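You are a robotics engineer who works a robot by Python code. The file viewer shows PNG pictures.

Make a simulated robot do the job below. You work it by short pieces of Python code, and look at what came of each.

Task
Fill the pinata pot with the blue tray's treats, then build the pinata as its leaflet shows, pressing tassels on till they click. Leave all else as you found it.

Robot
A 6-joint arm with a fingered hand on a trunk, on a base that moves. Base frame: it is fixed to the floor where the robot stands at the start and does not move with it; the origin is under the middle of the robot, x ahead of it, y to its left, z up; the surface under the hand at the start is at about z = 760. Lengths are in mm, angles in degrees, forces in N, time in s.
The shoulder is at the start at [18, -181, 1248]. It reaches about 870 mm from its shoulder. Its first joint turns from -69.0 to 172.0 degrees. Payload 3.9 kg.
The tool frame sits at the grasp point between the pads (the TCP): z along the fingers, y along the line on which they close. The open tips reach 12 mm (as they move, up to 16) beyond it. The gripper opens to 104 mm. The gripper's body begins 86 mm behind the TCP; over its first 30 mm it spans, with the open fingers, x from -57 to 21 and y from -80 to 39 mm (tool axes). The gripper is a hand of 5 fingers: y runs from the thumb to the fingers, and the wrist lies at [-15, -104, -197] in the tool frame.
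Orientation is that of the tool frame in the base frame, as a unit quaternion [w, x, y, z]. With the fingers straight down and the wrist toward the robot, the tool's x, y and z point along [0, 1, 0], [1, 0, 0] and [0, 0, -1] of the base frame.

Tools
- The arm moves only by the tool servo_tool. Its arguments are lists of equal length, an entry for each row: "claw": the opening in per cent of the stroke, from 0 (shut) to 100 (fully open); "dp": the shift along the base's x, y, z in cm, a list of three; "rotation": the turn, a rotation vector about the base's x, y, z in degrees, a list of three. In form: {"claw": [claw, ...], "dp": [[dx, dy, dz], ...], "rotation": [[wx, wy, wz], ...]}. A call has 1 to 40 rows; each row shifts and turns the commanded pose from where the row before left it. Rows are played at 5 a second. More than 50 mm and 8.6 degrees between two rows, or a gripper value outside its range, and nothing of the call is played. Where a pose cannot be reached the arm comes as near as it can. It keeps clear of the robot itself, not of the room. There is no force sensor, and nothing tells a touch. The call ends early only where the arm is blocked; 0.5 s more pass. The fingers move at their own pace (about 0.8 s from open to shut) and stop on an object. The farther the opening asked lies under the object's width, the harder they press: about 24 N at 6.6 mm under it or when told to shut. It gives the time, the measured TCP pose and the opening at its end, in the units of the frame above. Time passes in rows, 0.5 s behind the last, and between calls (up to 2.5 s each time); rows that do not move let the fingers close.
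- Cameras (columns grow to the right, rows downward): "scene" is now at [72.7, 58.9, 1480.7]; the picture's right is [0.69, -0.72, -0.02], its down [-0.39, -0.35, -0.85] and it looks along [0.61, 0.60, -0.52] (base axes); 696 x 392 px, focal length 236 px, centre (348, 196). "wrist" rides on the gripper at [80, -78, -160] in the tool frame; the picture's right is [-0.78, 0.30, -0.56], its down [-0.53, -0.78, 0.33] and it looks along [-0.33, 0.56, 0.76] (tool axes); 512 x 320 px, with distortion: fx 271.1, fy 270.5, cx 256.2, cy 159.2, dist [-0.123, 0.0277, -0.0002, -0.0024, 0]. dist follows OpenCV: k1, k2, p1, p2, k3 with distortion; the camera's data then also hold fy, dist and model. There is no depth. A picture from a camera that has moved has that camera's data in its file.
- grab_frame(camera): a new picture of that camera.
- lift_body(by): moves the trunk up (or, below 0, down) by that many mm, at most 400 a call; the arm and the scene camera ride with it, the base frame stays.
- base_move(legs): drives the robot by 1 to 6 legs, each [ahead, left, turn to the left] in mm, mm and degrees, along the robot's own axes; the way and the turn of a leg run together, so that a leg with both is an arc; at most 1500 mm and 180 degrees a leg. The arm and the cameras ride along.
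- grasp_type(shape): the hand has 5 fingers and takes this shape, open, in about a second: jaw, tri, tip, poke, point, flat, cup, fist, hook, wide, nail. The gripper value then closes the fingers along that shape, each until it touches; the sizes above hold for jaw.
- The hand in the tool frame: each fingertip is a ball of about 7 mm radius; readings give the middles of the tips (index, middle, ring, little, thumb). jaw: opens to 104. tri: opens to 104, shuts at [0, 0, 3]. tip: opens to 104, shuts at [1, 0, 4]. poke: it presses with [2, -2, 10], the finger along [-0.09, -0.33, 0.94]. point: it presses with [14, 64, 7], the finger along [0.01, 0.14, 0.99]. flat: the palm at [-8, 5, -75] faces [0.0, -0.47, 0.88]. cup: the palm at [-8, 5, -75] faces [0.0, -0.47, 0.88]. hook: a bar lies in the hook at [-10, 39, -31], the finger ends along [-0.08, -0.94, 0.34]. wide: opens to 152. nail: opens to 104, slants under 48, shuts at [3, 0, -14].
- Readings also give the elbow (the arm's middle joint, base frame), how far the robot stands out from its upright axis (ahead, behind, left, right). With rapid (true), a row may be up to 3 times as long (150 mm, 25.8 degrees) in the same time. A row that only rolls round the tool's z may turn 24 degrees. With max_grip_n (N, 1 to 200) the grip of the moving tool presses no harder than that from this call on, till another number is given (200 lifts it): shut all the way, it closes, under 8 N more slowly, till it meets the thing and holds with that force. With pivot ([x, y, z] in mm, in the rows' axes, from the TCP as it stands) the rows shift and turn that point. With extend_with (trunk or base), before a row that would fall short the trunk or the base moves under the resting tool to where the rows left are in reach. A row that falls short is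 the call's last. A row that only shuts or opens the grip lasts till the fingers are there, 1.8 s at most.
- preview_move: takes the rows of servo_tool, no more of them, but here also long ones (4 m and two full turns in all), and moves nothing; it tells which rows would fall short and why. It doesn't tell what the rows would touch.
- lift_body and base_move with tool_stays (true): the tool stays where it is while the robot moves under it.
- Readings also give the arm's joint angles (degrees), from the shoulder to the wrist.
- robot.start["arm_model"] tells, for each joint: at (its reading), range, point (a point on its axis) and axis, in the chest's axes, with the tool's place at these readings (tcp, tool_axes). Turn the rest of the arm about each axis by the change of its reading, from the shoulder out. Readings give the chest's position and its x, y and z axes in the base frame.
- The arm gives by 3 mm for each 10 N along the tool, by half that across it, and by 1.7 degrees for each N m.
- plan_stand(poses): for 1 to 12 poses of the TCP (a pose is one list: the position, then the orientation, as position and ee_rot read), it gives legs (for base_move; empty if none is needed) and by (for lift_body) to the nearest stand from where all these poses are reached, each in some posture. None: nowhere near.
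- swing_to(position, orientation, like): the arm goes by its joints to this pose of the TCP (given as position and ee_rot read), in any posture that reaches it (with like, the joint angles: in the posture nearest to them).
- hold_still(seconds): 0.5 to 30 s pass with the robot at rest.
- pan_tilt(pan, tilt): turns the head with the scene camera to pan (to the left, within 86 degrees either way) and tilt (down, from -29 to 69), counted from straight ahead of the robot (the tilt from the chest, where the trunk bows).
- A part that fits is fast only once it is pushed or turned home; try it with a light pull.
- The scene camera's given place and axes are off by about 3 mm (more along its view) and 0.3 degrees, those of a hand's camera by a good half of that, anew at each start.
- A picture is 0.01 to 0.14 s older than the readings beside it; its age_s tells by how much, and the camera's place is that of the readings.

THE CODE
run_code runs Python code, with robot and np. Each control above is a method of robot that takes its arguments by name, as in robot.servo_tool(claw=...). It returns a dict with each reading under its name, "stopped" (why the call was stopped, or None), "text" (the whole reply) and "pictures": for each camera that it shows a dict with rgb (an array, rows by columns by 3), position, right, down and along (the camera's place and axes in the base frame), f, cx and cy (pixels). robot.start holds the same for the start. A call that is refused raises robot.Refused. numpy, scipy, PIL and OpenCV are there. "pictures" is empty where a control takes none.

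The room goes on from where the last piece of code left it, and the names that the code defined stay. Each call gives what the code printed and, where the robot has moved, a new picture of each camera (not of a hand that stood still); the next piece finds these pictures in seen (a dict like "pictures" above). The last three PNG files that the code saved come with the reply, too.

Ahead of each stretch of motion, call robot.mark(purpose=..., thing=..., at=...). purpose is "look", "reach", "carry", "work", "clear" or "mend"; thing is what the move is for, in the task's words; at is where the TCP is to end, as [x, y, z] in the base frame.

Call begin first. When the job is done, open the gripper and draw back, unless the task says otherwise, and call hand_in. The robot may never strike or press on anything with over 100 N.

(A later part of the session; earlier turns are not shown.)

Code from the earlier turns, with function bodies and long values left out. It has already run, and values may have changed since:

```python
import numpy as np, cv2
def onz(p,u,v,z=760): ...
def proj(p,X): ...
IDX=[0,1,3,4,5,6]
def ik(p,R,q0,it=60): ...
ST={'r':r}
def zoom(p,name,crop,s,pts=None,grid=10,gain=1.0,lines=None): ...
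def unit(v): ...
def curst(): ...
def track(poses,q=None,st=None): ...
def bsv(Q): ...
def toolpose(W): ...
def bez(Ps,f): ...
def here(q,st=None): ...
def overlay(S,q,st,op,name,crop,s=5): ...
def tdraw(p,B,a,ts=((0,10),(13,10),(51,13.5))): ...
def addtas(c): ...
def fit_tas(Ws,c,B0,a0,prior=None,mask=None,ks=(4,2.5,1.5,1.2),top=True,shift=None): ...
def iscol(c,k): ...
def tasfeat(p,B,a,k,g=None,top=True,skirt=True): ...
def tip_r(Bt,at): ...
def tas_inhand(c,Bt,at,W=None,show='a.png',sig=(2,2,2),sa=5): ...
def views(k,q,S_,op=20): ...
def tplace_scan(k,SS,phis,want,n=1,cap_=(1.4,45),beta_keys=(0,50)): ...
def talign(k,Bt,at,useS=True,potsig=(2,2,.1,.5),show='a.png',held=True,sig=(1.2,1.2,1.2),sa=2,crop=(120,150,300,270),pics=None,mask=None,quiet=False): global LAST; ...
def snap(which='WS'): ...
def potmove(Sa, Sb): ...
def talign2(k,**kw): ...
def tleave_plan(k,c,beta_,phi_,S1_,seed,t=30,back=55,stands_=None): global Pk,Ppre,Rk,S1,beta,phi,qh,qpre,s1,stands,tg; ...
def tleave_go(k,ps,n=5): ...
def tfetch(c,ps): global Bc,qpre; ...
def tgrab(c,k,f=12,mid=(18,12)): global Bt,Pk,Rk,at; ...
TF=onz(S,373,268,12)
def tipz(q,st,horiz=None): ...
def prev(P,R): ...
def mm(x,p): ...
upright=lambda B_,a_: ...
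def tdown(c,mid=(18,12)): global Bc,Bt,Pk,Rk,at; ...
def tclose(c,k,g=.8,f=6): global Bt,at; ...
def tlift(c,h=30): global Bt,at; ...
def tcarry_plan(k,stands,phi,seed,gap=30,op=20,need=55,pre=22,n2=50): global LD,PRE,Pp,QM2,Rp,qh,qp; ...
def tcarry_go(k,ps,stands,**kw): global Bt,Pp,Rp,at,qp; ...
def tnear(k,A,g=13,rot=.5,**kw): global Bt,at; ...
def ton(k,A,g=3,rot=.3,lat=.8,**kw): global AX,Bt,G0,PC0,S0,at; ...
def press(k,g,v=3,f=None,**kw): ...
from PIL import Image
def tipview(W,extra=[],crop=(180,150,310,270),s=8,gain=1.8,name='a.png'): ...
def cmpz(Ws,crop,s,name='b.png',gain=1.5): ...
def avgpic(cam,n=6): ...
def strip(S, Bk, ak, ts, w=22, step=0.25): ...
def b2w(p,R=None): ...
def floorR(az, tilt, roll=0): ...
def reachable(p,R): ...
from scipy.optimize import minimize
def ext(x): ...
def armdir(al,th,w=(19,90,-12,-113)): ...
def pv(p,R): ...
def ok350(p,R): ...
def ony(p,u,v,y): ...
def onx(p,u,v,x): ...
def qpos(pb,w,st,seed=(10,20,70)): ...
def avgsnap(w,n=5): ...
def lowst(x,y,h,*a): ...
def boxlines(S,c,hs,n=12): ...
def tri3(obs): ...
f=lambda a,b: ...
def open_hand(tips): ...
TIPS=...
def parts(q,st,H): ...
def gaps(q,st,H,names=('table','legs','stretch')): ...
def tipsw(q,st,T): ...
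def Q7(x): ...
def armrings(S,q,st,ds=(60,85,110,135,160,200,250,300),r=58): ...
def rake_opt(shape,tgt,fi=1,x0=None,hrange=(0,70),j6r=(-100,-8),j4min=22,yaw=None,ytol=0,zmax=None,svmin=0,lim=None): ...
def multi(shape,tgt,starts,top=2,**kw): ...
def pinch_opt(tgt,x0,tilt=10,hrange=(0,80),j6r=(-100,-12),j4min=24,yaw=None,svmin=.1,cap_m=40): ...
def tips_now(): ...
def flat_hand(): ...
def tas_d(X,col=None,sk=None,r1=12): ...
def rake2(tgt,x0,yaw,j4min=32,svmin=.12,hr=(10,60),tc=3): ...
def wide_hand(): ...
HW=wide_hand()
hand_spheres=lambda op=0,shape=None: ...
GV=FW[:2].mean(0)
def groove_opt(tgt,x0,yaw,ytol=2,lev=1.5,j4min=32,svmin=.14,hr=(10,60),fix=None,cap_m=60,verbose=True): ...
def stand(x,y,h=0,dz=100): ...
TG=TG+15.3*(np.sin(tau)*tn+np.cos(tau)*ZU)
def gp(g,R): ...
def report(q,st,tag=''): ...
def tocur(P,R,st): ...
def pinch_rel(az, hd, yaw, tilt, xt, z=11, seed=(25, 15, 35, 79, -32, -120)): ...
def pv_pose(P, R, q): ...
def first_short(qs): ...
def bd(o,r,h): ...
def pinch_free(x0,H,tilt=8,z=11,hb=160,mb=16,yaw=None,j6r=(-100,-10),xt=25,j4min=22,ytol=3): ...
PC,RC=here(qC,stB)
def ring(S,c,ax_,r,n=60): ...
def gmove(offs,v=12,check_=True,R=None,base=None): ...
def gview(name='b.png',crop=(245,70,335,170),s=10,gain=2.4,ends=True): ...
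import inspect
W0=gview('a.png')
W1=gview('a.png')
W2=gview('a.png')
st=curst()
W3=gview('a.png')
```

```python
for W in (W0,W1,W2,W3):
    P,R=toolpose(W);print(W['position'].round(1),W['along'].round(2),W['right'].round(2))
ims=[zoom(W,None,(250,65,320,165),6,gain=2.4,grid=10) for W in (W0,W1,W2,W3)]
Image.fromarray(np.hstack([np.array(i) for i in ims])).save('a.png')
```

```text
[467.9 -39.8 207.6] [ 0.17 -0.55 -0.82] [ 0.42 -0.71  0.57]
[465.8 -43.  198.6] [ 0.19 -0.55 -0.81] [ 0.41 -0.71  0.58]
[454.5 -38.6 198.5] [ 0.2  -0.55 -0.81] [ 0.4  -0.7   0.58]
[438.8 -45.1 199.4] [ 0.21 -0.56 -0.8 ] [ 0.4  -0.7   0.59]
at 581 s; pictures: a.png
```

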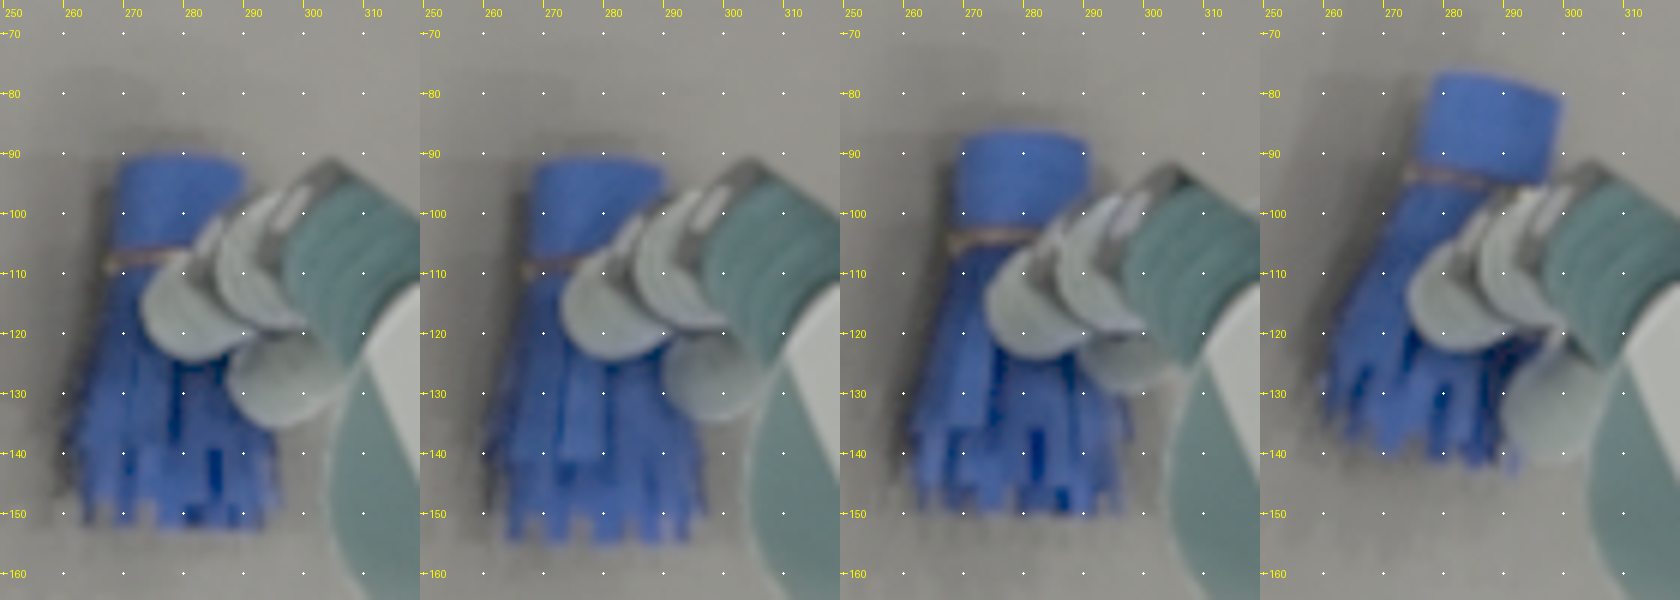

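```python
obs=[(W0,(279.5,93),(279,150)),(W1,(279,93.5),(279.5,152)),(W2,(280,89),(279.5,148)),(W3,(288.7,78.7),(276,139.5))]
for W,c,s in obs[:3]:
    C=onz(W,*c,z=9.3);S=onz(W,*s,z=15);d=C-S;print(C.round(1),S.round(1),'L %.1f az %.1f'%(np.linalg.norm(d),np.degrees(np.arctan2(d[1],d[0]))))
W,c,s=obs[3]
for zs in (13,14,15):
  S=onz(W,*s,z=zs)
  for zc in (15,20,25,30,35):
    C=onz(W,*c,z=zc);d=C-S;print(zs,zc,C.round(1),S.round(1),'L %.1f az %.1f el %.1f'%(np.linalg.norm(d),np.degrees(np.arctan2(d[1],d[0])),np.degrees(np.arcsin(d[2]/np.linalg.norm(d)))))
import inspect
```

```text
[ 574.4 -165.7    9.3] [ 526.7 -188.4   15. ] L 53.1 az 25.5
[ 571.5 -165.1    9.3] [ 524.4 -187.9   15. ] L 52.6 az 25.8
[ 569.4 -160.4    9.3] [ 520.6 -182.5   15. ] L 53.8 az 24.4
13 15 [ 569.1 -169.7   15. ] [ 513.9 -185.5   13. ] L 57.5 az 16.0 el 2.0
13 20 [ 565.5 -166.3   20. ] [ 513.9 -185.5   13. ] L 55.6 az 20.4 el 7.2
13 25 [ 562. -163.   25.] [ 513.9 -185.5   13. ] L 54.5 az 25.1 el 12.7
13 30 [ 558.5 -159.6   30. ] [ 513.9 -185.5   13. ] L 54.3 az 30.2 el 18.2
13 35 [ 554.9 -156.2   35. ] [ 513.9 -185.5   13. ] L 55.0 az 35.5 el 23.6
14 15 [ 569.1 -169.7   15. ] [ 513.5 -184.8   14. ] L 57.6 az 15.1 el 1.0
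14 20 [ 565.5 -166.3   20. ] [ 513.5 -184.8   14. ] L 55.6 az 19.5 el 6.2
14 25 [ 562. -163.   25.] [ 513.5 -184.8   14. ] L 54.3 az 24.2 el 11.7
14 30 [ 558.5 -159.6   30. ] [ 513.5 -184.8   14. ] L 54.0 az 29.2 el 17.2
14 35 [ 554.9 -156.2   35. ] [ 513.5 -184.8   14. ] L 54.6 az 34.6 el 22.6
15 15 [ 569.1 -169.7   15. ] [ 513.1 -184.    15. ] L 57.8 az 14.3 el 0.0
15 20 [ 565.5 -166.3   20. ] [ 513.1 -184.    15. ] L 55.6 az 18.6 el 5.2
15 25 [ 562. -163.   25.] [ 513.1 -184.    15. ] L 54.2 az 23.3 el 10.6
15 30 [ 558.5 -159.6   30. ] [ 513.1 -184.    15. ] L 53.7 az 28.3 el 16.2
15 35 [ 554.9 -156.2   35. ] [ 513.1 -184.    15. ] L 54.1 az 33.6 el 21.7
at 581 s; pictures: none, as the robot has not moved
```

```python
print(TF if np.size(TF)<40 else 'TF',TIPS)
```

```text
[ 552.01 -177.3    12.  ] {'jaw': [[6, 59, 3], [-11, 59, 4], [-28, 60, 0], [-43, 57, -19], [0, -60, 2]], 'wide': [[5.6, 82.1, -14.2], [-11.3, 82.8, -13.6], [-28.4, 85.0, -16.4], [-46.4, 78.5, -38.7], [-0.3, -84.4, -14.8]], 'flat': [[10.9, 95.4, -24.5], [-10.3, 105.0, -18.7], [-32.0, 97.2, -24.0], [-54.6, 74.8, -37.2], [40.9, 57.8, -47.4]]}
at 581 s; pictures: none, as the robot has not moved
```

```python
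x0=np.r_[-18,-44,45,27,14,29,-12,-27,61,10.]
def push_opt(tgt,T,H,x0,yaw,ytol=5,lev=3,j4min=25,j2min=11,fix=None,verbose=True,svmin=.11,hr=(0,70)):
    T=np.array(T,float)
    def un(x): return Q7(x[3:9]),lowst(*x[:3])
    def cons(x):
        q,st=un(x);g=gaps(q,st,H[::2]);t=tipsw(q,st,T)
        d=t[0]-t[1];e=(np.degrees(np.arctan2(d[1],d[0]))-yaw+180)%360-180
        return np.array([v-x[9] for v in g.values()]+[t[4,2]-18,t[2,2]-9,ytol-e,ytol+e,(lev-d[2])*5,(lev+d[2])*5,(bsv(q[None])[0]-svmin)*500])/10
    def eq(x):
        q,st=un(x);return (tipsw(q,st,T[:2]).mean(0)-tgt)/10
    bb=[(-300,90),(-400,500),hr] if fix is None else [(v-.01,v+.01) for v in fix]
    r=minimize(lambda x:-x[9]/10,x0,method='SLSQP',constraints=[dict(type='ineq',fun=cons),dict(type='eq',fun=eq)],bounds=bb+[(-60,160),(j2min,100),(j4min,120),(-155,155),(-100,-10),(-163,163),(-80,60)],options=dict(maxiter=120,ftol=1e-4))
    q,st=un(r.x);t=tipsw(q,st,T);p,R=here(q,st)
    if verbose: print(np.round(tgt),'yaw',yaw,'margin %.1f'%r.x[9],'ok' if np.abs(eq(r.x)).max()<.05 and cons(r.x).min()>-.05 else 'BAD','base',r.x[:3].round(),'q',q[IDX].round(),'sv %.3f'%bsv(q[None])[0],'z',t[:,2].round(),'toolz',R[:,2].round(2),{k[0][:3]+'/'+k[1]:round(v) for k,v in gaps(q,st,H).items() if v<r.x[9]+8})
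    return r.x
HJ=open_hand(TIPS['jaw'])
for tg,yw in [((540,-180,11),80),((540,-185,11),65),((560,-170,11),80),((575,-119,11),90),((575,-119,11),70),((585,-160,11),100)]:
    push_opt(np.array(tg),TIPS['wide'],HW,x0,yw)
for tg,yw in [((540,-180,11),80),((540,-185,11),65)]:
    push_opt(np.array(tg),TIPS['jaw'],HJ,x0,yw)
print(pinch_opt(np.array([520,-182,44.]),x0,tilt=30)[2])
```

```text
[ 540 -180   11] yaw 80 margin 9.7 ok base [ -9. -49.  40.] q [ 33.  11.  25.  -9. -26.  63.] sv 0.157 z [10. 12. 15. 41. 79.] toolz [-0.42  0.   -0.91] {'tab/upper': 10, 'str/hand': 10, 'str/wrist': 14}
[ 540 -185   11] yaw 65 margin 9.5 ok base [ -9. -48.  40.] q [ 32.  11.  25.  -7. -23.  78.] sv 0.153 z [11. 11. 13. 36. 76.] toolz [-0.34  0.18 -0.92] {'tab/upper': 9, 'str/hand': 9, 'str/wrist': 11}
[ 560 -170   11] yaw 80 margin 0.5 ok base [ -0. -51.  38.] q [ 34.  11.  25.  -1. -22.  55.] sv 0.154 z [11. 11. 13. 36. 80.] toolz [-0.4   0.09 -0.91] {'tab/upper': 1, 'str/hand': 2, 'str/wrist': 1}
[ 575 -119   11] yaw 90 margin -5.9 ok base [  1. -60.  40.] q [ 36.  12.  25.  19. -16.  30.] sv 0.117 z [12. 10. 10. 31. 76.] toolz [-0.37  0.14 -0.92] {'tab/upper': -6, 'str/wrist': -2}
[ 575 -119   11] yaw 70 margin -4.8 ok base [ -2. -56.  42.] q [ 35.  12.  25.  17. -17.  44.] sv 0.125 z [12. 10.  9. 30. 80.] toolz [-0.36  0.23 -0.9 ] {'tab/upper': -5}
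[ 585 -160   11] yaw 100 margin -19.2 ok base [ 20. -64.  36.] q [ 36.  11.  25.   8. -19.  25.] sv 0.146 z [11. 11. 13. 36. 78.] toolz [-0.4  -0.05 -0.92] {'tab/upper': -19, 'str/hand': -20, 'str/wrist': -18}
[ 540 -180   11] yaw 80 margin -0.2 ok base [  4. -56.  40.] q [ 31.  11.  25. -20. -21.  72.] sv 0.138 z [10. 12. 17. 38. 51.] toolz [-0.35 -0.03 -0.94] {'tab/upper': 0, 'str/hand': 0}
[ 540 -185   11] yaw 65 margin -2.0 ok base [  6. -53.  39.] q [ 31.  11.  25. -20. -22.  76.] sv 0.141 z [11. 11. 17. 37. 51.] toolz [-0.34  0.02 -0.94] {'tab/upper': -2, 'str/hand': -2}
[ 520. -182.   44.] margin -7.7 base [  1. -53.  46.] q [ 28.  16.  24. -21. -17.  54.] sv 0.110 yaw 6 ytilt -19 xtilt -15 hdist 307
at 581 s; pictures: none, as the robot has not moved
```

```python
import time
def crs(a,b): return np.stack([a[...,1]*b[...,2]-a[...,2]*b[...,1],a[...,2]*b[...,0]-a[...,0]*b[...,2],a[...,0]*b[...,1]-a[...,1]*b[...,0]],-1)
def dt_(a,b): return (a*b).sum(-1)
LV=np.array([101,-57,-236.]);Sk=np.array([[0,-LV[2],LV[1]],[LV[2],0,-LV[0]],[-LV[1],LV[0],0]])
CH=2.97e-5*Sk@Sk.T+.15*np.eye(3)+.15*np.outer(RC[:,2],RC[:,2]);KH=np.linalg.inv(CH)
FO=(np.array(TIPS['wide'][:2])-GV)@RC.T
def ens(N,seed=0):
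    g=np.random.default_rng(seed);U=lambda a,b:g.uniform(a,b,N)
    E=dict(L=U(43,52),Rs=U(11.3,15),mu=U(.7,1.3),muf=U(.9,1.6),kx=U(.4,1.2),ky=U(.5,2),kz=U(3,8),tc=U(20,28),sc=U(.8,1.4));E['rn']=np.where(U(0,1)<.4,E['Rs'],U(9,10.5))
    el=np.arctan((E['Rs']-9.3)/np.where(E['rn']==E['Rs'],14,E['L']));el=np.where(E['rn']==E['Rs'],0,el);az=np.radians(U(24,27))
    a=np.c_[-np.cos(az)*np.cos(el),-np.sin(az)*np.cos(el),np.sin(el)];B=np.c_[574.4+U(-2,2),-165.7+U(-2,2),np.where(el==0,E['Rs'],9.3)]
    E.update(a=a,x=B+a*E['tc'][:,None],v=np.zeros((N,3)),w=np.zeros((N,3)),h=np.tile(TG+[-1.1,2,8.],(N,1)),hv=np.zeros((N,3)),f=np.zeros((N,2,3)),fv=np.zeros((N,2,3)),s=np.zeros((N,8,3)),c=np.tile(TG+[-1.1,2,8.],(N,1)),F=np.zeros((N,2,3)))
    return E
def sub(E,i): return {k:v[i].copy() for k,v in E.items()}
def simto(E,off,T,hold=.15,dt=2.5e-4):
    tg=TG+np.array(off,float)+[-1.1,1,.2];c0=E['c'].copy();N=len(c0);m=8e-6;I=m*150;k=10.;n1=int(T/dt)
    x,a,v,w,h,hv,f,fv,s=[E[q] for q in 'x a v w h hv f fv s'.split()];L,Rs,rn,tc=[E[q][:,None] for q in ('L','Rs','rn','tc')]
    Kf=np.einsum('ij,nj,kj->nik',RC,np.c_[E['kx'],E['ky'],E['kz']],RC);mu=np.c_[np.tile(E['muf'][:,None],(1,2)),np.tile(E['mu'][:,None],(1,6))]
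    o=np.ones((N,1));PT=np.stack([np.c_[0*o,0*o],np.c_[0*o,9.3*o],np.c_[14*o,9.3*o],np.c_[14.01*o,rn],np.c_[L,Rs],np.c_[L,0*o]],1);A_=PT[:,None,:-1];D_=(PT[:,1:]-PT[:,:-1])[:,None];DD=dt_(D_,D_);ar=np.arange(N)[:,None];a2=np.arange(2)[None]
    for i in range(n1+int(hold/dt)):
        u=min(1,i/n1);c=c0+(tg-c0)*(u*u*(3-2*u));B=x-a*tc
        fp=h[:,None]+FO+f;d=fp-B[:,None];t=dt_(d,a[:,None]);rv_=d-t[...,None]*a[:,None];r=np.sqrt(dt_(rv_,rv_))+1e-9;q=np.stack([t,r],-1)[:,:,None]-A_
        e=q-np.clip(dt_(q,D_)/DD,0,1)[...,None]*D_;ds=np.sqrt(dt_(e,e))+1e-9;j=ds.argmin(-1);e=e[ar,a2,j];ds=ds[ar,a2,j]
        nf=-(e[...,:1]*a[:,None]+e[...,1:]*rv_/r[...,None])/ds[...,None];pf=fp+nf*ds[...,None]
        dn=a*a[:,2:]-[0,0,1];dn/=np.sqrt(dt_(dn,dn))[:,None]+1e-6;sd=crs(a,dn);e1=B+a*L
        pl=np.stack([B+dn*9.3,B+a*14+dn*rn,e1+dn*Rs,e1+(-.5*dn+.866*sd)*Rs,e1+(-.5*dn-.866*sd)*Rs,B+a*14+dn*9.3],1)
        p=np.concatenate([pf,pl],1);n=np.concatenate([nf,np.broadcast_to([0,0,1.],(N,6,3))],1);pen=np.c_[7-ds,-pl[...,2]];rr=p-x[:,None]
        vr=v[:,None]+crs(w[:,None],rr);vr[:,:2]-=hv[:,None]+fv;vn=dt_(vr,n);vt=vr-vn[...,None]*n
        Fn=np.maximum(k*pen-.004*vn,0)*(pen>0);s=s+vt*dt;s-=dt_(s,n)[...,None]*n;Ft=-k*.7*s-.002*vt;sc=np.minimum(1,mu*Fn/(np.sqrt(dt_(Ft,Ft))+1e-12))[...,None];Ft*=sc;s=np.where(sc<1,-Ft/(k*.7),s)
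        F=Fn[...,None]*n+Ft;v=v+dt*(F.sum(1)/m-[0,0,9810]);w=(w+dt*crs(rr,F).sum(1)/I)*(1-3*dt);x=x+v*dt;a=a+crs(w,a)*dt;a/=np.sqrt(dt_(a,a))[:,None]
        Ff=np.einsum('nij,nkj->nki',Kf,f)+.02*fv;fv=fv+dt*(-F[:,:2]-Ff)/2e-5;f=f+fv*dt;hv=hv+dt*(Ff.sum(1)+(c-h)@KH/E['sc'][:,None]-.04*hv)/5e-4;h=h+hv*dt
    E.update(x=x,a=a,v=v,w=w,h=h,hv=hv,f=f,fv=fv,s=s,c=c,F=-F[:,:2]);return E
def stt(E):
    a=E['a'];B=E['x']-a*E['tc'][:,None];return dict(el=np.degrees(np.arcsin(-a[:,2])),az=np.degrees(np.arctan2(-a[:,1],-a[:,0])),B=B,S=B+a*52.5,tips=E['h'][:,None]+FO+E['f'],F=E['F'])
t0=time.time();E=ens(300);H_=[]
for off,T in [((0,-2.5,4),.1),((0,-2.5,-2),.15),((0,-2.5,-4.2),.1),((-12,-.5,-4.2),.3),((-28,-6.5,-4.2),.4)]:
    E=simto(E,off,T,hold=.1);H_.append(stt(E))
print(time.time()-t0)
ob={1:[[550.5,-166.3,25.8],[550.6,-184.9,29.1]],3:[[547.0,-162.9,26.8],[549.2,-177.7,29.3]],4:[[531.5,-166.9,31.3],[527.4,-188.4,33.9]]}
err=sum(((H_[i]['tips']-np.array(o_))**2*[.5,.5,1]).sum((1,2)) for i,o_ in ob.items())+((proj(W3,H_[4]['B'])-(288.7,78.7))**2).sum(1)/2+((proj(W3,H_[4]['S'])-(276,139.5))**2).sum(1)/2
ix=np.argsort(err)[:14]
for i in ix: print('%.0f'%err[i],{k:round(float(E[k][i]),1) for k in 'L Rs rn mu muf kx ky sc'.split()},'el %.0f az %.0f'%(H_[4]['el'][i],H_[4]['az'][i]),H_[4]['tips'][i].round().tolist(),H_[4]['F'][i].round(1).tolist())
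```

```text
11.977086544036865
68 {'L': 44.2, 'Rs': 13.2, 'rn': 10.3, 'mu': 0.7, 'muf': 1.3, 'kx': 0.7, 'ky': 1.1, 'sc': 1.3} el 22 az 31 [[534.0, -165.0, 31.0], [533.0, -183.0, 34.0]] [[1.0, 1.6, 5.4], [0.7, 1.0, 3.7]]
70 {'L': 44.3, 'Rs': 14.1, 'rn': 9.7, 'mu': 1.2, 'muf': 1.0, 'kx': 0.9, 'ky': 1.4, 'sc': 1.1} el 19 az 28 [[535.0, -166.0, 32.0], [533.0, -183.0, 34.0]] [[1.5, 1.8, 6.7], [1.0, 1.1, 4.4]]
71 {'L': 43.4, 'Rs': 13.1, 'rn': 10.0, 'mu': 1.2, 'muf': 1.4, 'kx': 1.0, 'ky': 1.9, 'sc': 1.0} el 32 az 32 [[530.0, -168.0, 31.0], [529.0, -184.0, 32.0]] [[-0.0, 1.9, 8.9], [0.0, 0.8, 3.0]]
80 {'L': 43.8, 'Rs': 12.8, 'rn': 10.2, 'mu': 0.9, 'muf': 1.3, 'kx': 0.5, 'ky': 0.7, 'sc': 1.4} el 25 az 28 [[533.0, -165.0, 31.0], [533.0, -182.0, 33.0]] [[1.2, 1.8, 6.6], [0.5, 0.9, 2.5]]
81 {'L': 43.6, 'Rs': 12.6, 'rn': 9.8, 'mu': 0.8, 'muf': 1.4, 'kx': 0.5, 'ky': 1.2, 'sc': 1.1} el 23 az 29 [[534.0, -165.0, 31.0], [533.0, -181.0, 33.0]] [[1.6, 2.0, 7.1], [0.8, 1.2, 3.2]]
81 {'L': 45.7, 'Rs': 12.0, 'rn': 9.3, 'mu': 0.8, 'muf': 1.3, 'kx': 1.2, 'ky': 1.2, 'sc': 0.9} el 27 az 32 [[532.0, -165.0, 31.0], [531.0, -182.0, 32.0]] [[1.5, 2.2, 7.5], [0.9, 1.5, 3.8]]
82 {'L': 45.4, 'Rs': 12.0, 'rn': 10.2, 'mu': 0.8, 'muf': 1.5, 'kx': 1.1, 'ky': 1.7, 'sc': 1.1} el 28 az 33 [[532.0, -165.0, 31.0], [531.0, -182.0, 32.0]] [[0.8, 1.8, 6.6], [0.5, 1.2, 3.2]]
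83 {'L': 44.3, 'Rs': 12.1, 'rn': 9.8, 'mu': 0.8, 'muf': 1.5, 'kx': 0.6, 'ky': 0.5, 'sc': 1.2} el 35 az 37 [[528.0, -166.0, 31.0], [529.0, -183.0, 32.0]] [[0.2, 1.8, 7.2], [0.1, 0.8, 2.3]]
87 {'L': 45.1, 'Rs': 12.6, 'rn': 10.3, 'mu': 0.9, 'muf': 1.6, 'kx': 1.1, 'ky': 0.8, 'sc': 1.3} el 21 az 32 [[534.0, -164.0, 31.0], [534.0, -181.0, 33.0]] [[1.3, 1.9, 5.8], [0.8, 1.2, 3.0]]
89 {'L': 43.5, 'Rs': 12.2, 'rn': 12.2, 'mu': 0.9, 'muf': 1.3, 'kx': 1.2, 'ky': 1.6, 'sc': 1.3} el 27 az 30 [[533.0, -165.0, 31.0], [532.0, -182.0, 33.0]] [[0.7, 1.9, 6.6], [0.4, 1.2, 3.3]]
90 {'L': 44.5, 'Rs': 12.5, 'rn': 12.5, 'mu': 0.8, 'muf': 1.2, 'kx': 0.7, 'ky': 2.0, 'sc': 0.9} el 28 az 33 [[531.0, -165.0, 31.0], [531.0, -182.0, 33.0]] [[0.5, 2.7, 9.4], [0.4, 1.6, 5.0]]
94 {'L': 45.0, 'Rs': 12.2, 'rn': 12.2, 'mu': 1.2, 'muf': 1.3, 'kx': 0.4, 'ky': 1.3, 'sc': 0.9} el 25 az 28 [[534.0, -165.0, 31.0], [533.0, -182.0, 34.0]] [[1.4, 2.2, 7.6], [1.0, 1.5, 4.8]]
95 {'L': 43.4, 'Rs': 11.4, 'rn': 11.4, 'mu': 1.1, 'muf': 1.5, 'kx': 1.0, 'ky': 0.5, 'sc': 1.2} el 38 az 38 [[527.0, -165.0, 32.0], [528.0, -183.0, 33.0]] [[-0.0, 1.7, 6.6], [0.0, 1.0, 3.1]]
100 {'L': 43.3, 'Rs': 12.9, 'rn': 12.9, 'mu': 1.0, 'muf': 1.1, 'kx': 0.9, 'ky': 1.9, 'sc': 1.1} el 30 az 34 [[532.0, -165.0, 32.0], [531.0, -182.0, 34.0]] [[0.1, 2.3, 8.6], [0.1, 1.2, 4.1]]
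at 581 s; pictures: none, as the robot has not moved
```

```python
LO=np.array([41,11,0,.6,.8,.08,.15,2,20,.7,22,-3,-5]);HI=np.array([50,15,1,1.3,1.8,1.2,2,8,28,1.6,28,3,3])
def ens2(X):
    N=len(X);E=ens(N)
    for k,j in zip('L Rs mu muf kx ky kz tc sc'.split(),(0,1,3,4,5,6,7,8,9)): E[k]=X[:,j].copy()
    cyl=X[:,2]>.7;E['rn']=np.where(cyl,E['Rs'],9+X[:,2]*2.5);el=np.where(cyl,0,np.arctan((E['Rs']-9.3)/E['L']));az=np.radians(X[:,10])
    a=np.c_[-np.cos(az)*np.cos(el),-np.sin(az)*np.cos(el),np.sin(el)];B=np.c_[574.4+X[:,11],-165.7+X[:,12]+X[:,11]*.47,np.where(cyl,E['Rs'],9.3)]
    E.update(a=a,x=B+a*E['tc'][:,None]);return E
def replay(X):
    E=ens2(X);H_=[]
    for off,T in [((0,-2.5,4),.1),((0,-2.5,-2),.15),((0,-2.5,-4.2),.1),((-12,-.5,-4.2),.3),((-28,-6.5,-4.2),.4)]:
        E=simto(E,off,T,hold=.1);H_.append(stt(E))
    err=sum(((H_[i]['tips']-np.array(o_))**2*[.5,.5,1]).sum((1,2))*(2 if i==4 else 1) for i,o_ in ob.items())+((proj(W3,H_[4]['B'])-(288.7,78.7))**2).sum(1)/2+((proj(W3,H_[4]['S'])-(276,139.5))**2).sum(1)/2+((proj(W2,H_[3]['B'])-(280,89))**2).sum(1)/3
    return E,H_,np.nan_to_num(err,nan=1e6)
g=np.random.default_rng(1);X=g.uniform(LO,HI,(400,13));t0=time.time()
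for it in range(4):
    E,H_,err=replay(X);ix=np.argsort(err)[:40];print(it,err[ix[[0,10,39]]].round(),time.time()-t0)
    if it<3: Xb=X[ix];X=np.vstack([Xb,np.clip(Xb[g.integers(0,40,360)]+g.normal(0,1,(360,13))*(HI-LO)*.1,LO,HI)])
for i in ix[:12]: print('%.0f'%err[i],X[i].round(1).tolist(),'el %.0f az %.0f'%(H_[4]['el'][i],H_[4]['az'][i]),H_[4]['tips'][i].round().tolist(),H_[4]['F'][i].round(1).tolist())
EB=sub(E,ix)
```

```text
0 [ 90. 139. 187.] 16.93328022956848
1 [ 80. 101. 127.] 32.5191547870636
2 [76. 87. 97.] 48.60209083557129
3 [71. 77. 84.] 65.28741598129272
71 [45.6, 14.6, 0.1, 1.1, 1.3, 0.8, 1.3, 2.4, 24.5, 0.7, 24.7, -0.8, 1.3] el 25 az 32 [[531.0, -167.0, 33.0], [530.0, -185.0, 34.0]] [[1.1, 2.3, 9.1], [0.7, 1.1, 6.4]]
73 [44.8, 14.1, 0.2, 0.7, 1.5, 1.2, 1.6, 3.0, 23.6, 0.7, 23.5, -0.3, 0.8] el 29 az 31 [[530.0, -168.0, 32.0], [529.0, -185.0, 33.0]] [[0.7, 2.3, 10.5], [0.3, 0.9, 5.5]]
74 [43.0, 13.1, 0.5, 0.9, 1.3, 1.1, 0.8, 2.2, 22.1, 1.3, 25.2, -0.5, 0.9] el 29 az 35 [[530.0, -166.0, 32.0], [530.0, -183.0, 33.0]] [[0.3, 1.5, 5.9], [0.2, 0.8, 3.2]]
75 [44.7, 14.0, 0.1, 1.0, 1.2, 0.8, 1.2, 2.1, 23.5, 0.7, 24.9, -1.5, 1.8] el 29 az 31 [[530.0, -168.0, 33.0], [529.0, -185.0, 34.0]] [[0.8, 1.9, 9.4], [0.5, 1.1, 5.4]]
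76 [44.3, 14.2, 0.3, 0.7, 1.0, 0.8, 0.9, 2.3, 22.9, 1.0, 27.0, -1.4, 3.0] el 24 az 35 [[531.0, -166.0, 33.0], [530.0, -184.0, 34.0]] [[0.7, 1.9, 7.5], [0.5, 1.0, 4.7]]
76 [42.3, 13.8, 0.5, 1.0, 1.8, 1.1, 0.6, 2.0, 21.8, 1.1, 25.3, -1.9, 0.7] el 29 az 38 [[529.0, -167.0, 32.0], [528.0, -184.0, 34.0]] [[0.2, 1.7, 6.4], [0.1, 0.7, 4.2]]
76 [43.2, 13.4, 0.5, 0.6, 1.3, 0.8, 1.6, 6.2, 27.2, 0.9, 23.2, 0.1, 0.6] el 29 az 32 [[530.0, -167.0, 31.0], [530.0, -184.0, 33.0]] [[0.3, 2.4, 10.3], [0.1, 1.0, 3.7]]
77 [42.4, 13.1, 0.6, 1.0, 1.5, 0.5, 0.6, 2.7, 23.1, 1.2, 22.8, -1.1, -0.2] el 30 az 34 [[530.0, -166.0, 32.0], [529.0, -183.0, 33.0]] [[0.3, 1.6, 6.5], [0.2, 0.8, 3.3]]
77 [45.1, 13.7, 0.0, 0.7, 1.5, 1.2, 1.5, 2.3, 25.5, 0.8, 22.8, -0.9, -0.1] el 26 az 29 [[532.0, -167.0, 32.0], [531.0, -184.0, 34.0]] [[1.4, 2.0, 8.0], [0.8, 1.0, 5.1]]
77 [42.0, 13.5, 0.5, 0.7, 1.4, 1.0, 1.6, 6.5, 27.9, 0.8, 22.1, -1.2, -0.3] el 30 az 33 [[529.0, -167.0, 31.0], [529.0, -185.0, 33.0]] [[0.3, 2.7, 11.1], [0.1, 0.9, 4.5]]
77 [45.9, 14.3, 0.2, 0.9, 1.4, 1.2, 0.6, 2.9, 22.0, 0.8, 25.2, -1.2, 1.5] el 24 az 35 [[530.0, -166.0, 33.0], [530.0, -183.0, 35.0]] [[1.2, 2.4, 8.1], [0.8, 1.3, 5.9]]
77 [43.9, 14.4, 0.1, 1.2, 1.3, 0.9, 1.2, 2.9, 24.0, 0.8, 25.3, -1.4, 3.0] el 29 az 33 [[529.0, -168.0, 33.0], [529.0, -186.0, 34.0]] [[0.4, 2.0, 10.6], [0.2, 0.8, 4.7]]
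at 581 s; pictures: none, as the robot has not moved
```

```python
def cat(Es): return {k:np.concatenate([e[k] for e in Es]) for k in Es[0]}
def strat(azd,arc):
    d=np.array([np.cos(np.radians(azd)),np.sin(np.radians(azd)),0]);g0=np.array([529.5,-177.6,0])
    return [g0+d*s+(0,0,z)+np.array([0,-1.5,0])-TG for s,z in arc]
arcs={'A':[(3,28.5),(11,26.5),(18,22),(24,17),(30,15)],'B':[(3,28.5),(11,27.5),(18,24),(25,20),(31,18)],'C':[(3,27),(11,25),(18,22),(25,22),(31,22)]}
cases=[(a_,k) for k in arcs for a_ in (175,190,205,215)]
EE=cat([sub(EB,np.arange(30)) for _ in cases]);P_=np.array([strat(a_,arcs[k]) for a_,k in cases]);HH=[]
for j in range(5):
    EE=simto(EE,np.repeat(P_[:,j],30,0),.3,hold=.1 if j<4 else .8);HH.append(stt(EE))
for i,cs in enumerate(cases):
    sl=slice(30*i,30*i+30);el=HH[-1]['el'][sl];up=el>80;S_=HH[-1]['S'][sl]
    print(cs,'el',[int(np.median(h['el'][sl])) for h in HH],'az',[int(np.median(h['az'][sl])) for h in HH[:4]],'F',[np.median(np.linalg.norm(h['F'][sl],axis=2),0).round(1).tolist() for h in HH[:4]],'up',up.sum(),'at',np.median(EE['x'][sl][up],0).round() if up.any() else '', 'others',[(int(e),*EE['x'][sl][k_][:2].round().astype(int).tolist()) for k_,e in enumerate(el) if e<=80][:5])
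```

```text
(175, 'A') el [25, 41, 64, 86, 89] az [34, 44, 54, 79] F [[4.9, 1.2], [6.0, 1.7], [4.9, 1.9], [2.1, 2.5]] up 24 at [ 516. -183.   21.] others [(-5, 572, -175), (-5, 538, -177), (-5, 575, -176), (-6, 507, -210), (-5, 525, -173)]
(190, 'A') el [26, 43, 71, 88, 89] az [34, 46, 63, 89] F [[5.2, 1.0], [6.7, 0.9], [5.4, 0.7], [2.1, 1.2]] up 22 at [ 518. -187.   21.] others [(-5, 573, -174), (-5, 520, -181), (-5, 575, -177), (-5, 575, -175), (-6, 507, -216)]
(205, 'A') el [24, 42, 36, 41, 42] az [35, 45, 73, 83] F [[5.4, 0.6], [6.7, 0.1], [4.8, 0.0], [2.4, 0.0]] up 15 at [ 522. -191.   21.] others [(-5, 516, -175), (-5, 572, -174), (-5, 520, -186), (-5, 578, -170), (-6, 561, -162)]
(215, 'A') el [23, 23, -5, -5, -5] az [38, 49, 67, 98] F [[5.4, 0.4], [6.8, 0.0], [5.1, 0.0], [4.7, 0.0]] up 13 at [ 522. -192.   21.] others [(-5, 521, -185), (-5, 571, -175), (-5, 523, -190), (-5, 577, -171), (-6, 516, -186)]
(175, 'B') el [25, 41, 60, 79, 89] az [34, 45, 54, 72] F [[4.9, 1.2], [5.1, 1.3], [4.3, 1.4], [1.8, 1.9]] up 22 at [ 515. -180.   21.] others [(-5, 572, -175), (-6, 512, -188), (-5, 538, -177), (-5, 575, -176), (-6, 508, -208)]
(190, 'B') el [26, 41, 63, 80, 86] az [34, 47, 67, 78] F [[5.2, 1.0], [5.4, 0.2], [4.4, 0.0], [2.3, 0.0]] up 16 at [ 516. -188.   21.] others [(-5, 516, -183), (-5, 573, -174), (-6, 515, -186), (-5, 574, -159), (-6, 526, -172)]
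(205, 'B') el [24, -3, -5, -5, -5] az [35, 49, 66, 84] F [[5.4, 0.6], [2.0, 0.0], [3.2, 0.0], [2.7, 0.0]] up 13 at [ 520. -190.   21.] others [(-5, 520, -187), (-5, 572, -174), (-6, 519, -195), (-5, 578, -170), (-6, 515, -178)]
(215, 'B') el [23, 0, -5, -5, -5] az [38, 77, 62, 94] F [[5.4, 0.4], [4.3, 0.0], [3.2, 0.0], [3.8, 0.0]] up 9 at [ 521. -192.   21.] others [(-6, 540, -168), (-5, 522, -187), (-6, 539, -155), (-5, 571, -175), (-6, 523, -198)]
(175, 'C') el [23, 40, 67, 76, 87] az [31, 42, 56, 66] F [[5.7, 2.0], [7.7, 2.5], [6.3, 2.0], [1.5, 1.5]] up 22 at [ 515. -180.   21.] others [(75, 512, -180), (74, 512, -179), (79, 514, -184), (76, 511, -180), (75, 512, -178)]
(190, 'C') el [23, 43, 74, 85, 89] az [31, 43, 54, 54] F [[6.0, 1.8], [9.0, 1.7], [5.9, 0.7], [1.1, 0.2]] up 27 at [ 518. -185.   21.] others [(78, 514, -185), (79, 513, -185), (78, 513, -185)]
(205, 'C') el [23, 42, 76, 89, 89] az [31, 43, 65, 61] F [[6.0, 1.6], [9.5, 1.1], [6.6, 0.0], [1.5, 0.0]] up 23 at [ 521. -189.   21.] others [(-5, 583, -168), (-5, 566, -185), (-5, 525, -172), (-6, 525, -173), (-5, 561, -173)]
(215, 'C') el [23, 40, 78, 89, 89] az [32, 44, 62, 75] F [[6.1, 1.4], [9.7, 1.0], [6.4, 0.0], [2.6, 0.0]] up 20 at [ 521. -191.   21.] others [(-5, 555, -148), (-5, 580, -184), (-5, 577, -163), (-5, 551, -138), (-5, 566, -196)]
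at 581 s; pictures: none, as the robot has not moved
```

```python
arcs={'C':[(3,27),(11,25),(18,22),(25,22),(32,22)],'D':[(3,25.5),(11,24),(18,22),(25,20),(32,19)],'E':[(3,26.5),(11,25),(18,22),(25,19),(32,17)]}
cases=[(a_,k) for k in arcs for a_ in (165,175,182,190)]
EE=cat([sub(EB,np.arange(30)) for _ in cases]);P_=np.array([strat(a_,arcs[k]) for a_,k in cases]);HH=[]
for j in range(5):
    EE=simto(EE,np.repeat(P_[:,j],30,0),.3,hold=.1 if j<4 else .8);HH.append(stt(EE))
for i,cs in enumerate(cases):
    sl=slice(30*i,30*i+30);el=HH[-1]['el'][sl];up=el>80;S_=HH[-1]['S'][sl]
    print(cs,'el',[int(np.median(h['el'][sl])) for h in HH],'az',[int(np.median(h['az'][sl])) for h in HH[:4]],'F',[np.median(np.linalg.norm(h['F'][sl],axis=2),0).round(1).tolist() for h in HH[:4]],'up',up.sum(),'at',np.median(EE['x'][sl][up],0).round() if up.any() else '', 'others',[(int(e),*EE['x'][sl][k_][:2].round().astype(int).tolist()) for k_,e in enumerate(el) if e<=80][:5])
print(strat(180,arcs['D']))
```

```text
(165, 'C') el [23, 37, 59, 72, 89] az [31, 40, 47, 60] F [[5.5, 2.1], [6.9, 3.2], [5.2, 3.0], [0.5, 2.0]] up 27 at [ 515. -177.   21.] others [(79, 514, -180), (70, 511, -176), (69, 511, -176)]
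(175, 'C') el [23, 40, 67, 76, 89] az [31, 42, 56, 66] F [[5.7, 2.0], [7.7, 2.5], [6.3, 2.0], [1.5, 1.5]] up 26 at [ 515. -180.   21.] others [(79, 514, -185), (75, 510, -180), (74, 512, -178), (74, 511, -180)]
(182, 'C') el [23, 42, 71, 78, 89] az [31, 42, 57, 64] F [[5.8, 1.9], [8.3, 2.2], [6.4, 1.3], [1.6, 0.9]] up 25 at [ 515. -182.   20.] others [(78, 511, -183), (78, 512, -181), (78, 510, -183), (76, 511, -182), (76, 511, -182)]
(190, 'C') el [23, 43, 74, 85, 89] az [31, 43, 54, 54] F [[6.0, 1.8], [9.0, 1.7], [5.9, 0.7], [1.1, 0.2]] up 29 at [ 518. -185.   21.] others [(78, 512, -185)]
(165, 'D') el [19, 35, 59, 78, 89] az [29, 39, 47, 63] F [[5.6, 2.9], [7.1, 3.8], [5.2, 3.1], [0.6, 2.4]] up 30 at [ 516. -177.   21.] others []
(175, 'D') el [20, 38, 67, 80, 89] az [29, 40, 56, 71] F [[5.9, 2.8], [8.1, 3.2], [6.4, 2.0], [1.5, 1.9]] up 30 at [ 514. -181.   21.] others []
(182, 'D') el [20, 40, 70, 83, 89] az [29, 41, 57, 74] F [[6.1, 2.7], [8.7, 2.7], [6.4, 1.3], [1.8, 1.3]] up 30 at [ 515. -183.   21.] others []
(190, 'D') el [20, 41, 74, 87, 89] az [29, 41, 54, 73] F [[6.2, 2.6], [9.6, 2.3], [5.9, 0.7], [1.7, 0.7]] up 30 at [ 516. -186.   21.] others []
(165, 'E') el [22, 37, 59, 80, 89] az [30, 40, 47, 66] F [[5.5, 2.4], [6.9, 3.2], [5.2, 3.0], [0.6, 2.7]] up 30 at [ 517. -179.   21.] others []
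(175, 'E') el [22, 40, 67, 83, 89] az [30, 42, 56, 73] F [[5.8, 2.3], [7.7, 2.5], [6.3, 2.0], [1.5, 2.0]] up 30 at [ 516. -181.   21.] others []
(182, 'E') el [22, 42, 71, 85, 89] az [30, 42, 58, 77] F [[5.9, 2.2], [8.3, 2.2], [6.4, 1.3], [1.8, 1.5]] up 30 at [ 516. -184.   21.] others []
(190, 'E') el [22, 43, 74, 88, 89] az [30, 42, 54, 77] F [[6.1, 2.0], [9.0, 1.7], [5.9, 0.7], [1.6, 0.8]] up 30 at [ 517. -187.   21.] others []
[array([-21.88,  -6.16,  -1.06]), array([-29.88,  -6.16,  -2.56]), array([-36.88,  -6.16,  -4.56]), array([-43.88,  -6.16,  -6.56]), array([-50.88,  -6.16,  -7.56])]
at 581 s; pictures: none, as the robot has not moved
```

```python
pp=strat(175,[(11,24.5),(17,22.5)]);print(pp)
robot.mark(purpose='mend',thing='blue tassel on the floor',at=[float(x) for x in gp(TG+pp[-1],RC)])
gmove(pp,v=3)
W4=gview('a.png',ends=False)
```

```text
[array([-29.84,  -5.2 ,  -2.06]), array([-35.82,  -4.68,  -4.06])]
Traceback (most recent call last):
  File "code360", line 3, in <module>
    gmove(pp,v=3)
    ~~~~~^^^^^^^^
  File "code342", line 3, in gmove
    ps=plan([dict(p=gp(base+np.array(d,float),R),R=R,v=v,b=8) for d in offs]);Q,E=track(ps);st=curst()
                                                                                  ~~~~~^^^^
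  File "code12", line 44, in track
    q,n=ik(cr.T@(P-c),cr.T@R,q);Q.append(q);E.append(n)
        ~~^^^^^^^^^^^^^^^^^^^^^
  File "code5", line 15, in ik
    q[IDX]=np.clip(q[IDX]+np.degrees(dq),LO-0,HI+0)
           ~~~~~~~^^^^^^^^^^^^^^^^^^^^^^^^^^^^^^^^^
ValueError: operands could not be broadcast together with shapes (6,) (13,) (13,)
at 581 s; pictures: none, as the robot has not moved
```

```python
SLO,SHI=LO,HI
am=robot.start['arm_model'];print(am if not isinstance(am,dict) else {k:(v if k!='joints' else [j['range'] for j in v]) for k,v in am.items()})
import dis,types
def gl(code):
    s={i.argval for i in dis.get_instructions(code) if i.opname=='LOAD_GLOBAL'}
    for c_ in code.co_consts:
        if isinstance(c_,types.CodeType): s|=gl(c_)
    return s
mine=set('LO HI E X g H_ ob err ix x0 sub cat ens ens2 crs dt_ stt LV Sk CH KH FO HH P_ EE EB arcs cases HJ pp replay strat up el S_ C S W d c s obs tg yw t0 f st Q W0 W1 W2 W3 S0 zs zc ims P R i it Xb off T cs sl j push_opt simto time am gl'.split())
for k,v in list(globals().items()):
    if isinstance(v,types.FunctionType) and k not in mine:
        u=gl(v.__code__)&mine
        if u: print(k,u)
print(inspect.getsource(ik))
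```

```text
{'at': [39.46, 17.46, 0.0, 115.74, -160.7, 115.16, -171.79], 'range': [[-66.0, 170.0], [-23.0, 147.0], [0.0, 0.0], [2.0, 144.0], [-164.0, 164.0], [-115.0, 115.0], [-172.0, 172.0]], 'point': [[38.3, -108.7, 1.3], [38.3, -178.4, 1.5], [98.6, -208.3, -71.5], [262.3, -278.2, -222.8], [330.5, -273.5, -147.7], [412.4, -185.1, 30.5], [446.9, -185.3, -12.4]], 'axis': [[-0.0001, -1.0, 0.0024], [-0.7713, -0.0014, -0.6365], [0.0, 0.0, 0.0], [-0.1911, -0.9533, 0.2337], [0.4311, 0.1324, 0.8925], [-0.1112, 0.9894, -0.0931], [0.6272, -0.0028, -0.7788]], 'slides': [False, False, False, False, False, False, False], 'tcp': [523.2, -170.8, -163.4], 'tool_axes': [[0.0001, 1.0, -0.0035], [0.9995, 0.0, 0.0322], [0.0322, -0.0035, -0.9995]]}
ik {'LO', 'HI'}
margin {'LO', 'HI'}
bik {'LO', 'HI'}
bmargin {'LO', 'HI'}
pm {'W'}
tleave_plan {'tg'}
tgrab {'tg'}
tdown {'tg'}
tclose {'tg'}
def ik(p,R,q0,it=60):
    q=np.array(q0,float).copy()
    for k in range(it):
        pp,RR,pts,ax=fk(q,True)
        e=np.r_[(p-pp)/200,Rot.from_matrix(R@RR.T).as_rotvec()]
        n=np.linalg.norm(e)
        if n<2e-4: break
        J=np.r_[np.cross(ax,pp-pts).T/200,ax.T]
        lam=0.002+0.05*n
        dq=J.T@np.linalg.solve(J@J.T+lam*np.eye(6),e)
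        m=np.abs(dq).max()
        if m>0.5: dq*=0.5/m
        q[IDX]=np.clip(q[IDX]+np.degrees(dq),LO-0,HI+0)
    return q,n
at 581 s; pictures: none, as the robot has not moved
```

```python
LO,HI=np.array(am['range'])[IDX].T;print(LO,HI,IDX)
```

```text
[ -66.  -23.    2. -164. -115. -172.] [170. 147. 144. 164. 115. 172.] [0, 1, 3, 4, 5, 6]
at 581 s; pictures: none, as the robot has not moved
```

```python
tg=30
gmove(pp,v=3)
W4=gview('a.png',ends=False)
```

```text
4 rows, clear 13 ik 0.0001 [ 21.  12.  37. -15. -29.  65.] every row is in reach
t 582.8 at [ 431.7 -163.6   39.3] err [-0.28 -0.58 -0.33] rot [ 0.04 -0.52 -0.01] grip 150.7
joints [ 19.3  12.2  39.5 -17.1 -29.5  66.6] tips [[510.3, -169.6, 21.1], [509.3, -180.7, 22.6]] [[5.7, 79.7, -12.9], [-5.5, 80.1, -12.0]]
at 583 s; pictures: scene, wrist, a.png
```

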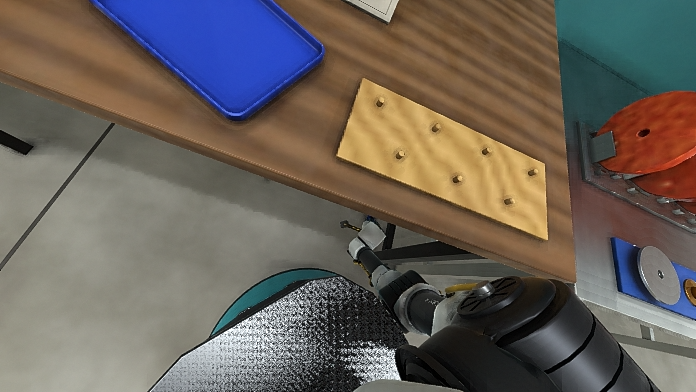

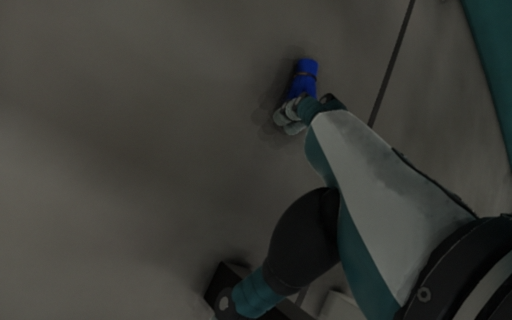

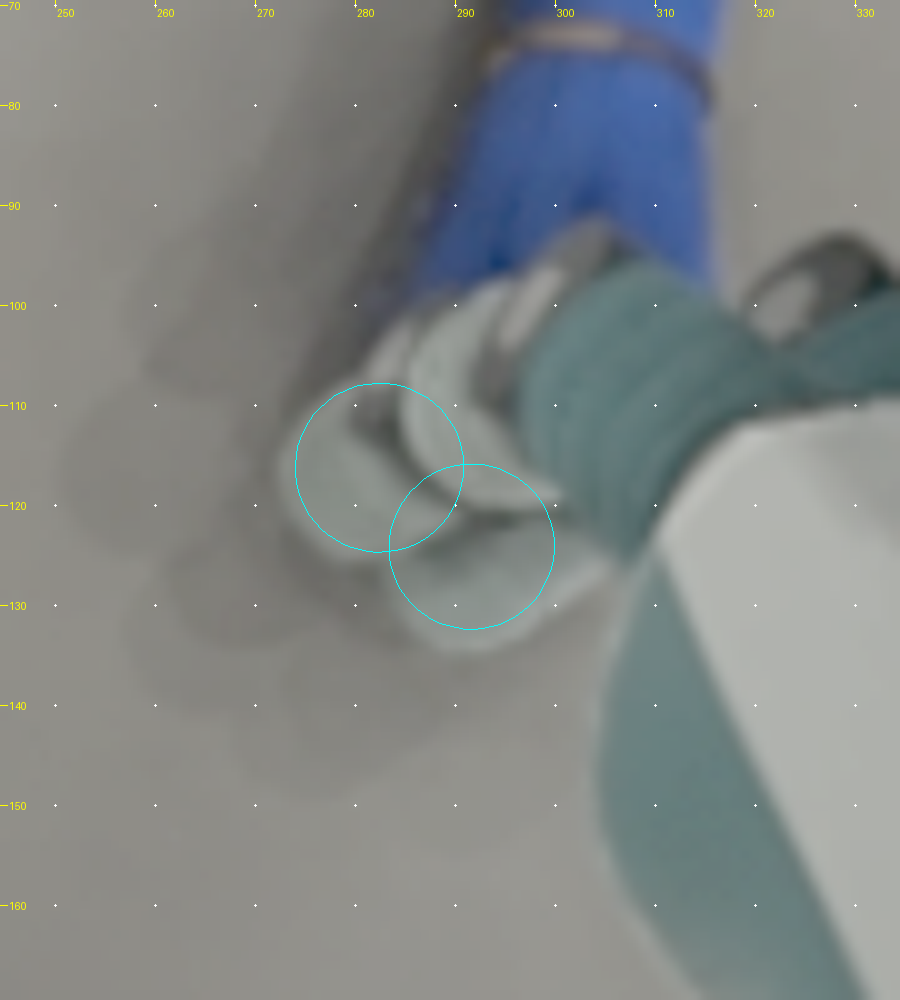

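```python
W4=gview('a.png',crop=(250,45,350,150),s=9,ends=False)
zoom(W4,'b.png',(0,0,512,320),2,gain=2.2,grid=0)
print(ST['r']['fingertips'])
```

```text
[[5.7, 79.7, -12.9], [-5.5, 80.1, -12.0], [-28.1, 82.8, -17.2], [-46.4, 78.5, -38.7], [-0.3, -84.4, -14.8]]
at 583 s; pictures: a.png, b.png
```

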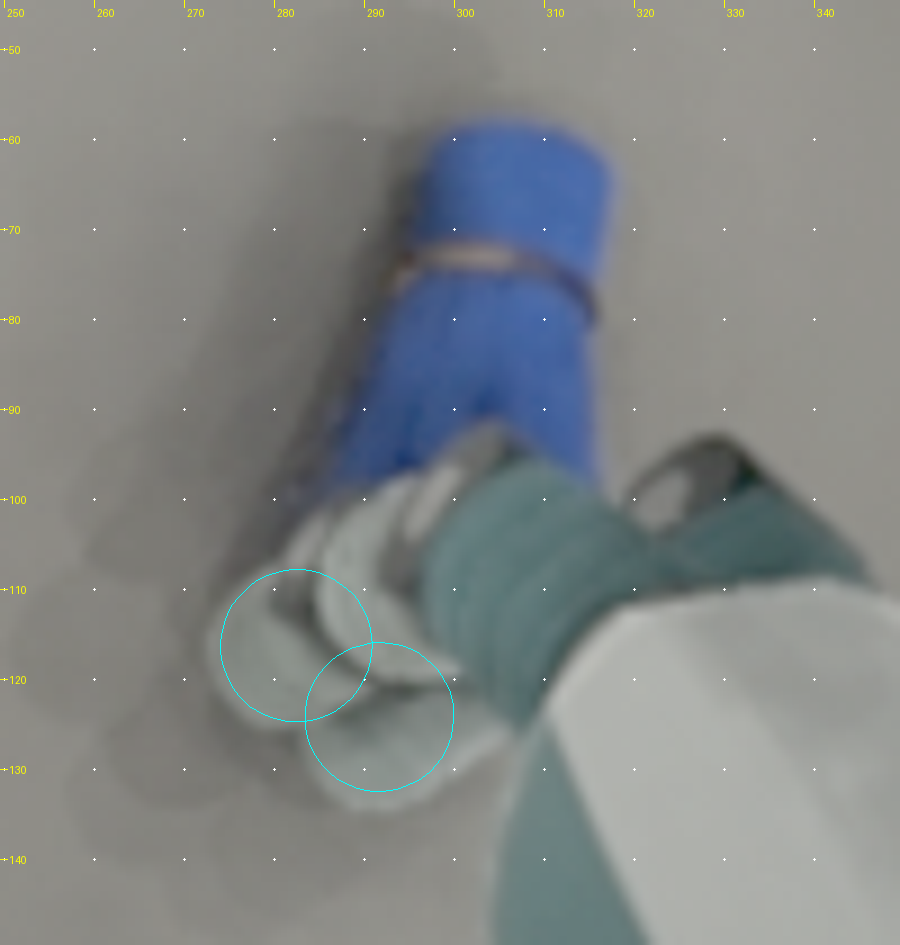

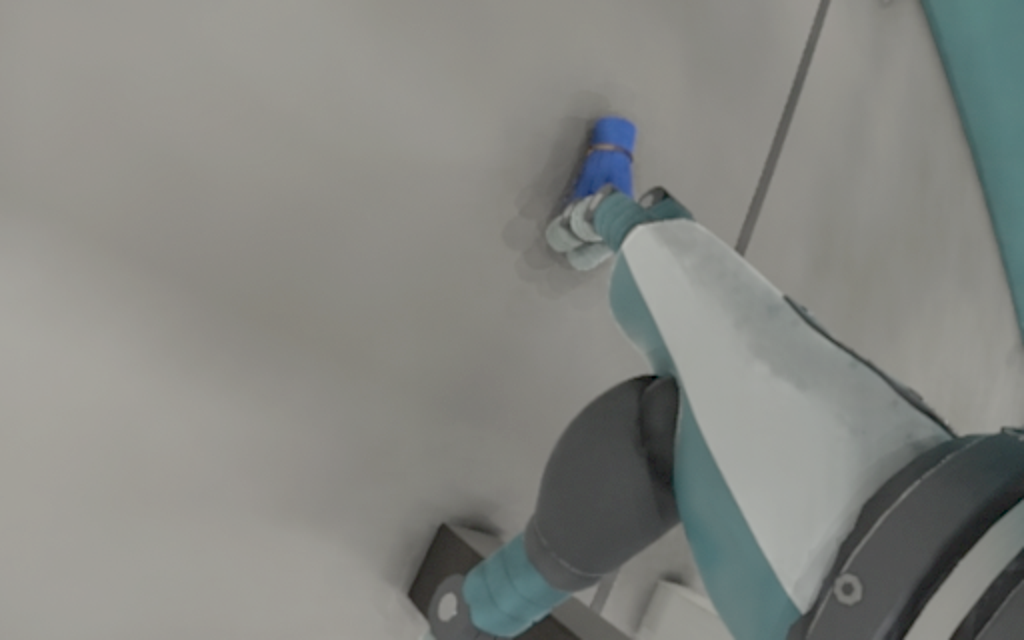

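```python
def tsil(W,B,a,prof=((0,9.3),(13,9.3),(20,10.6),(38,13.4),(52,15))):
    L=[];n=unit(np.cross(a,B-W['position']))
    for s in (-1,1): L.append(proj(W,np.array([B+a*t+s*n*r for t,r in prof])))
    return L+[ring(W,B,a,9.3),ring(W,B+14.5*a,a,9.6),ring(W,B+52*a,a,15)]
def lying(x,y,az,el=5): 
    a=-np.array([np.cos(np.radians(az)),np.sin(np.radians(az)),0])*np.cos(np.radians(el))+(0,0,np.sin(np.radians(el)));return np.array([x,y,9.3]),a
C=onz(W4,307.3,63,z=9.3);T_=onz(W4,304.5,78,z=10.5);M_=onz(W4,300.5,96,z=12);print(C,T_,M_,np.degrees(np.arctan2(*(C-M_)[1::-1])))
az=np.degrees(np.arctan2(*(C-M_)[1::-1]));B,a=lying(C[0],C[1],az)
zoom(W4,'a.png',(250,45,350,150),9,gain=2.4,lines=tsil(W4,B,a));print(B+52*a)
```

```text
[ 575.55 -177.9     9.3 ] [ 560.47 -181.33   10.5 ] [ 542.41 -184.63   12.  ] 11.485713523481666
[ 524.79 -188.21   13.83]
at 583 s; pictures: a.png
```

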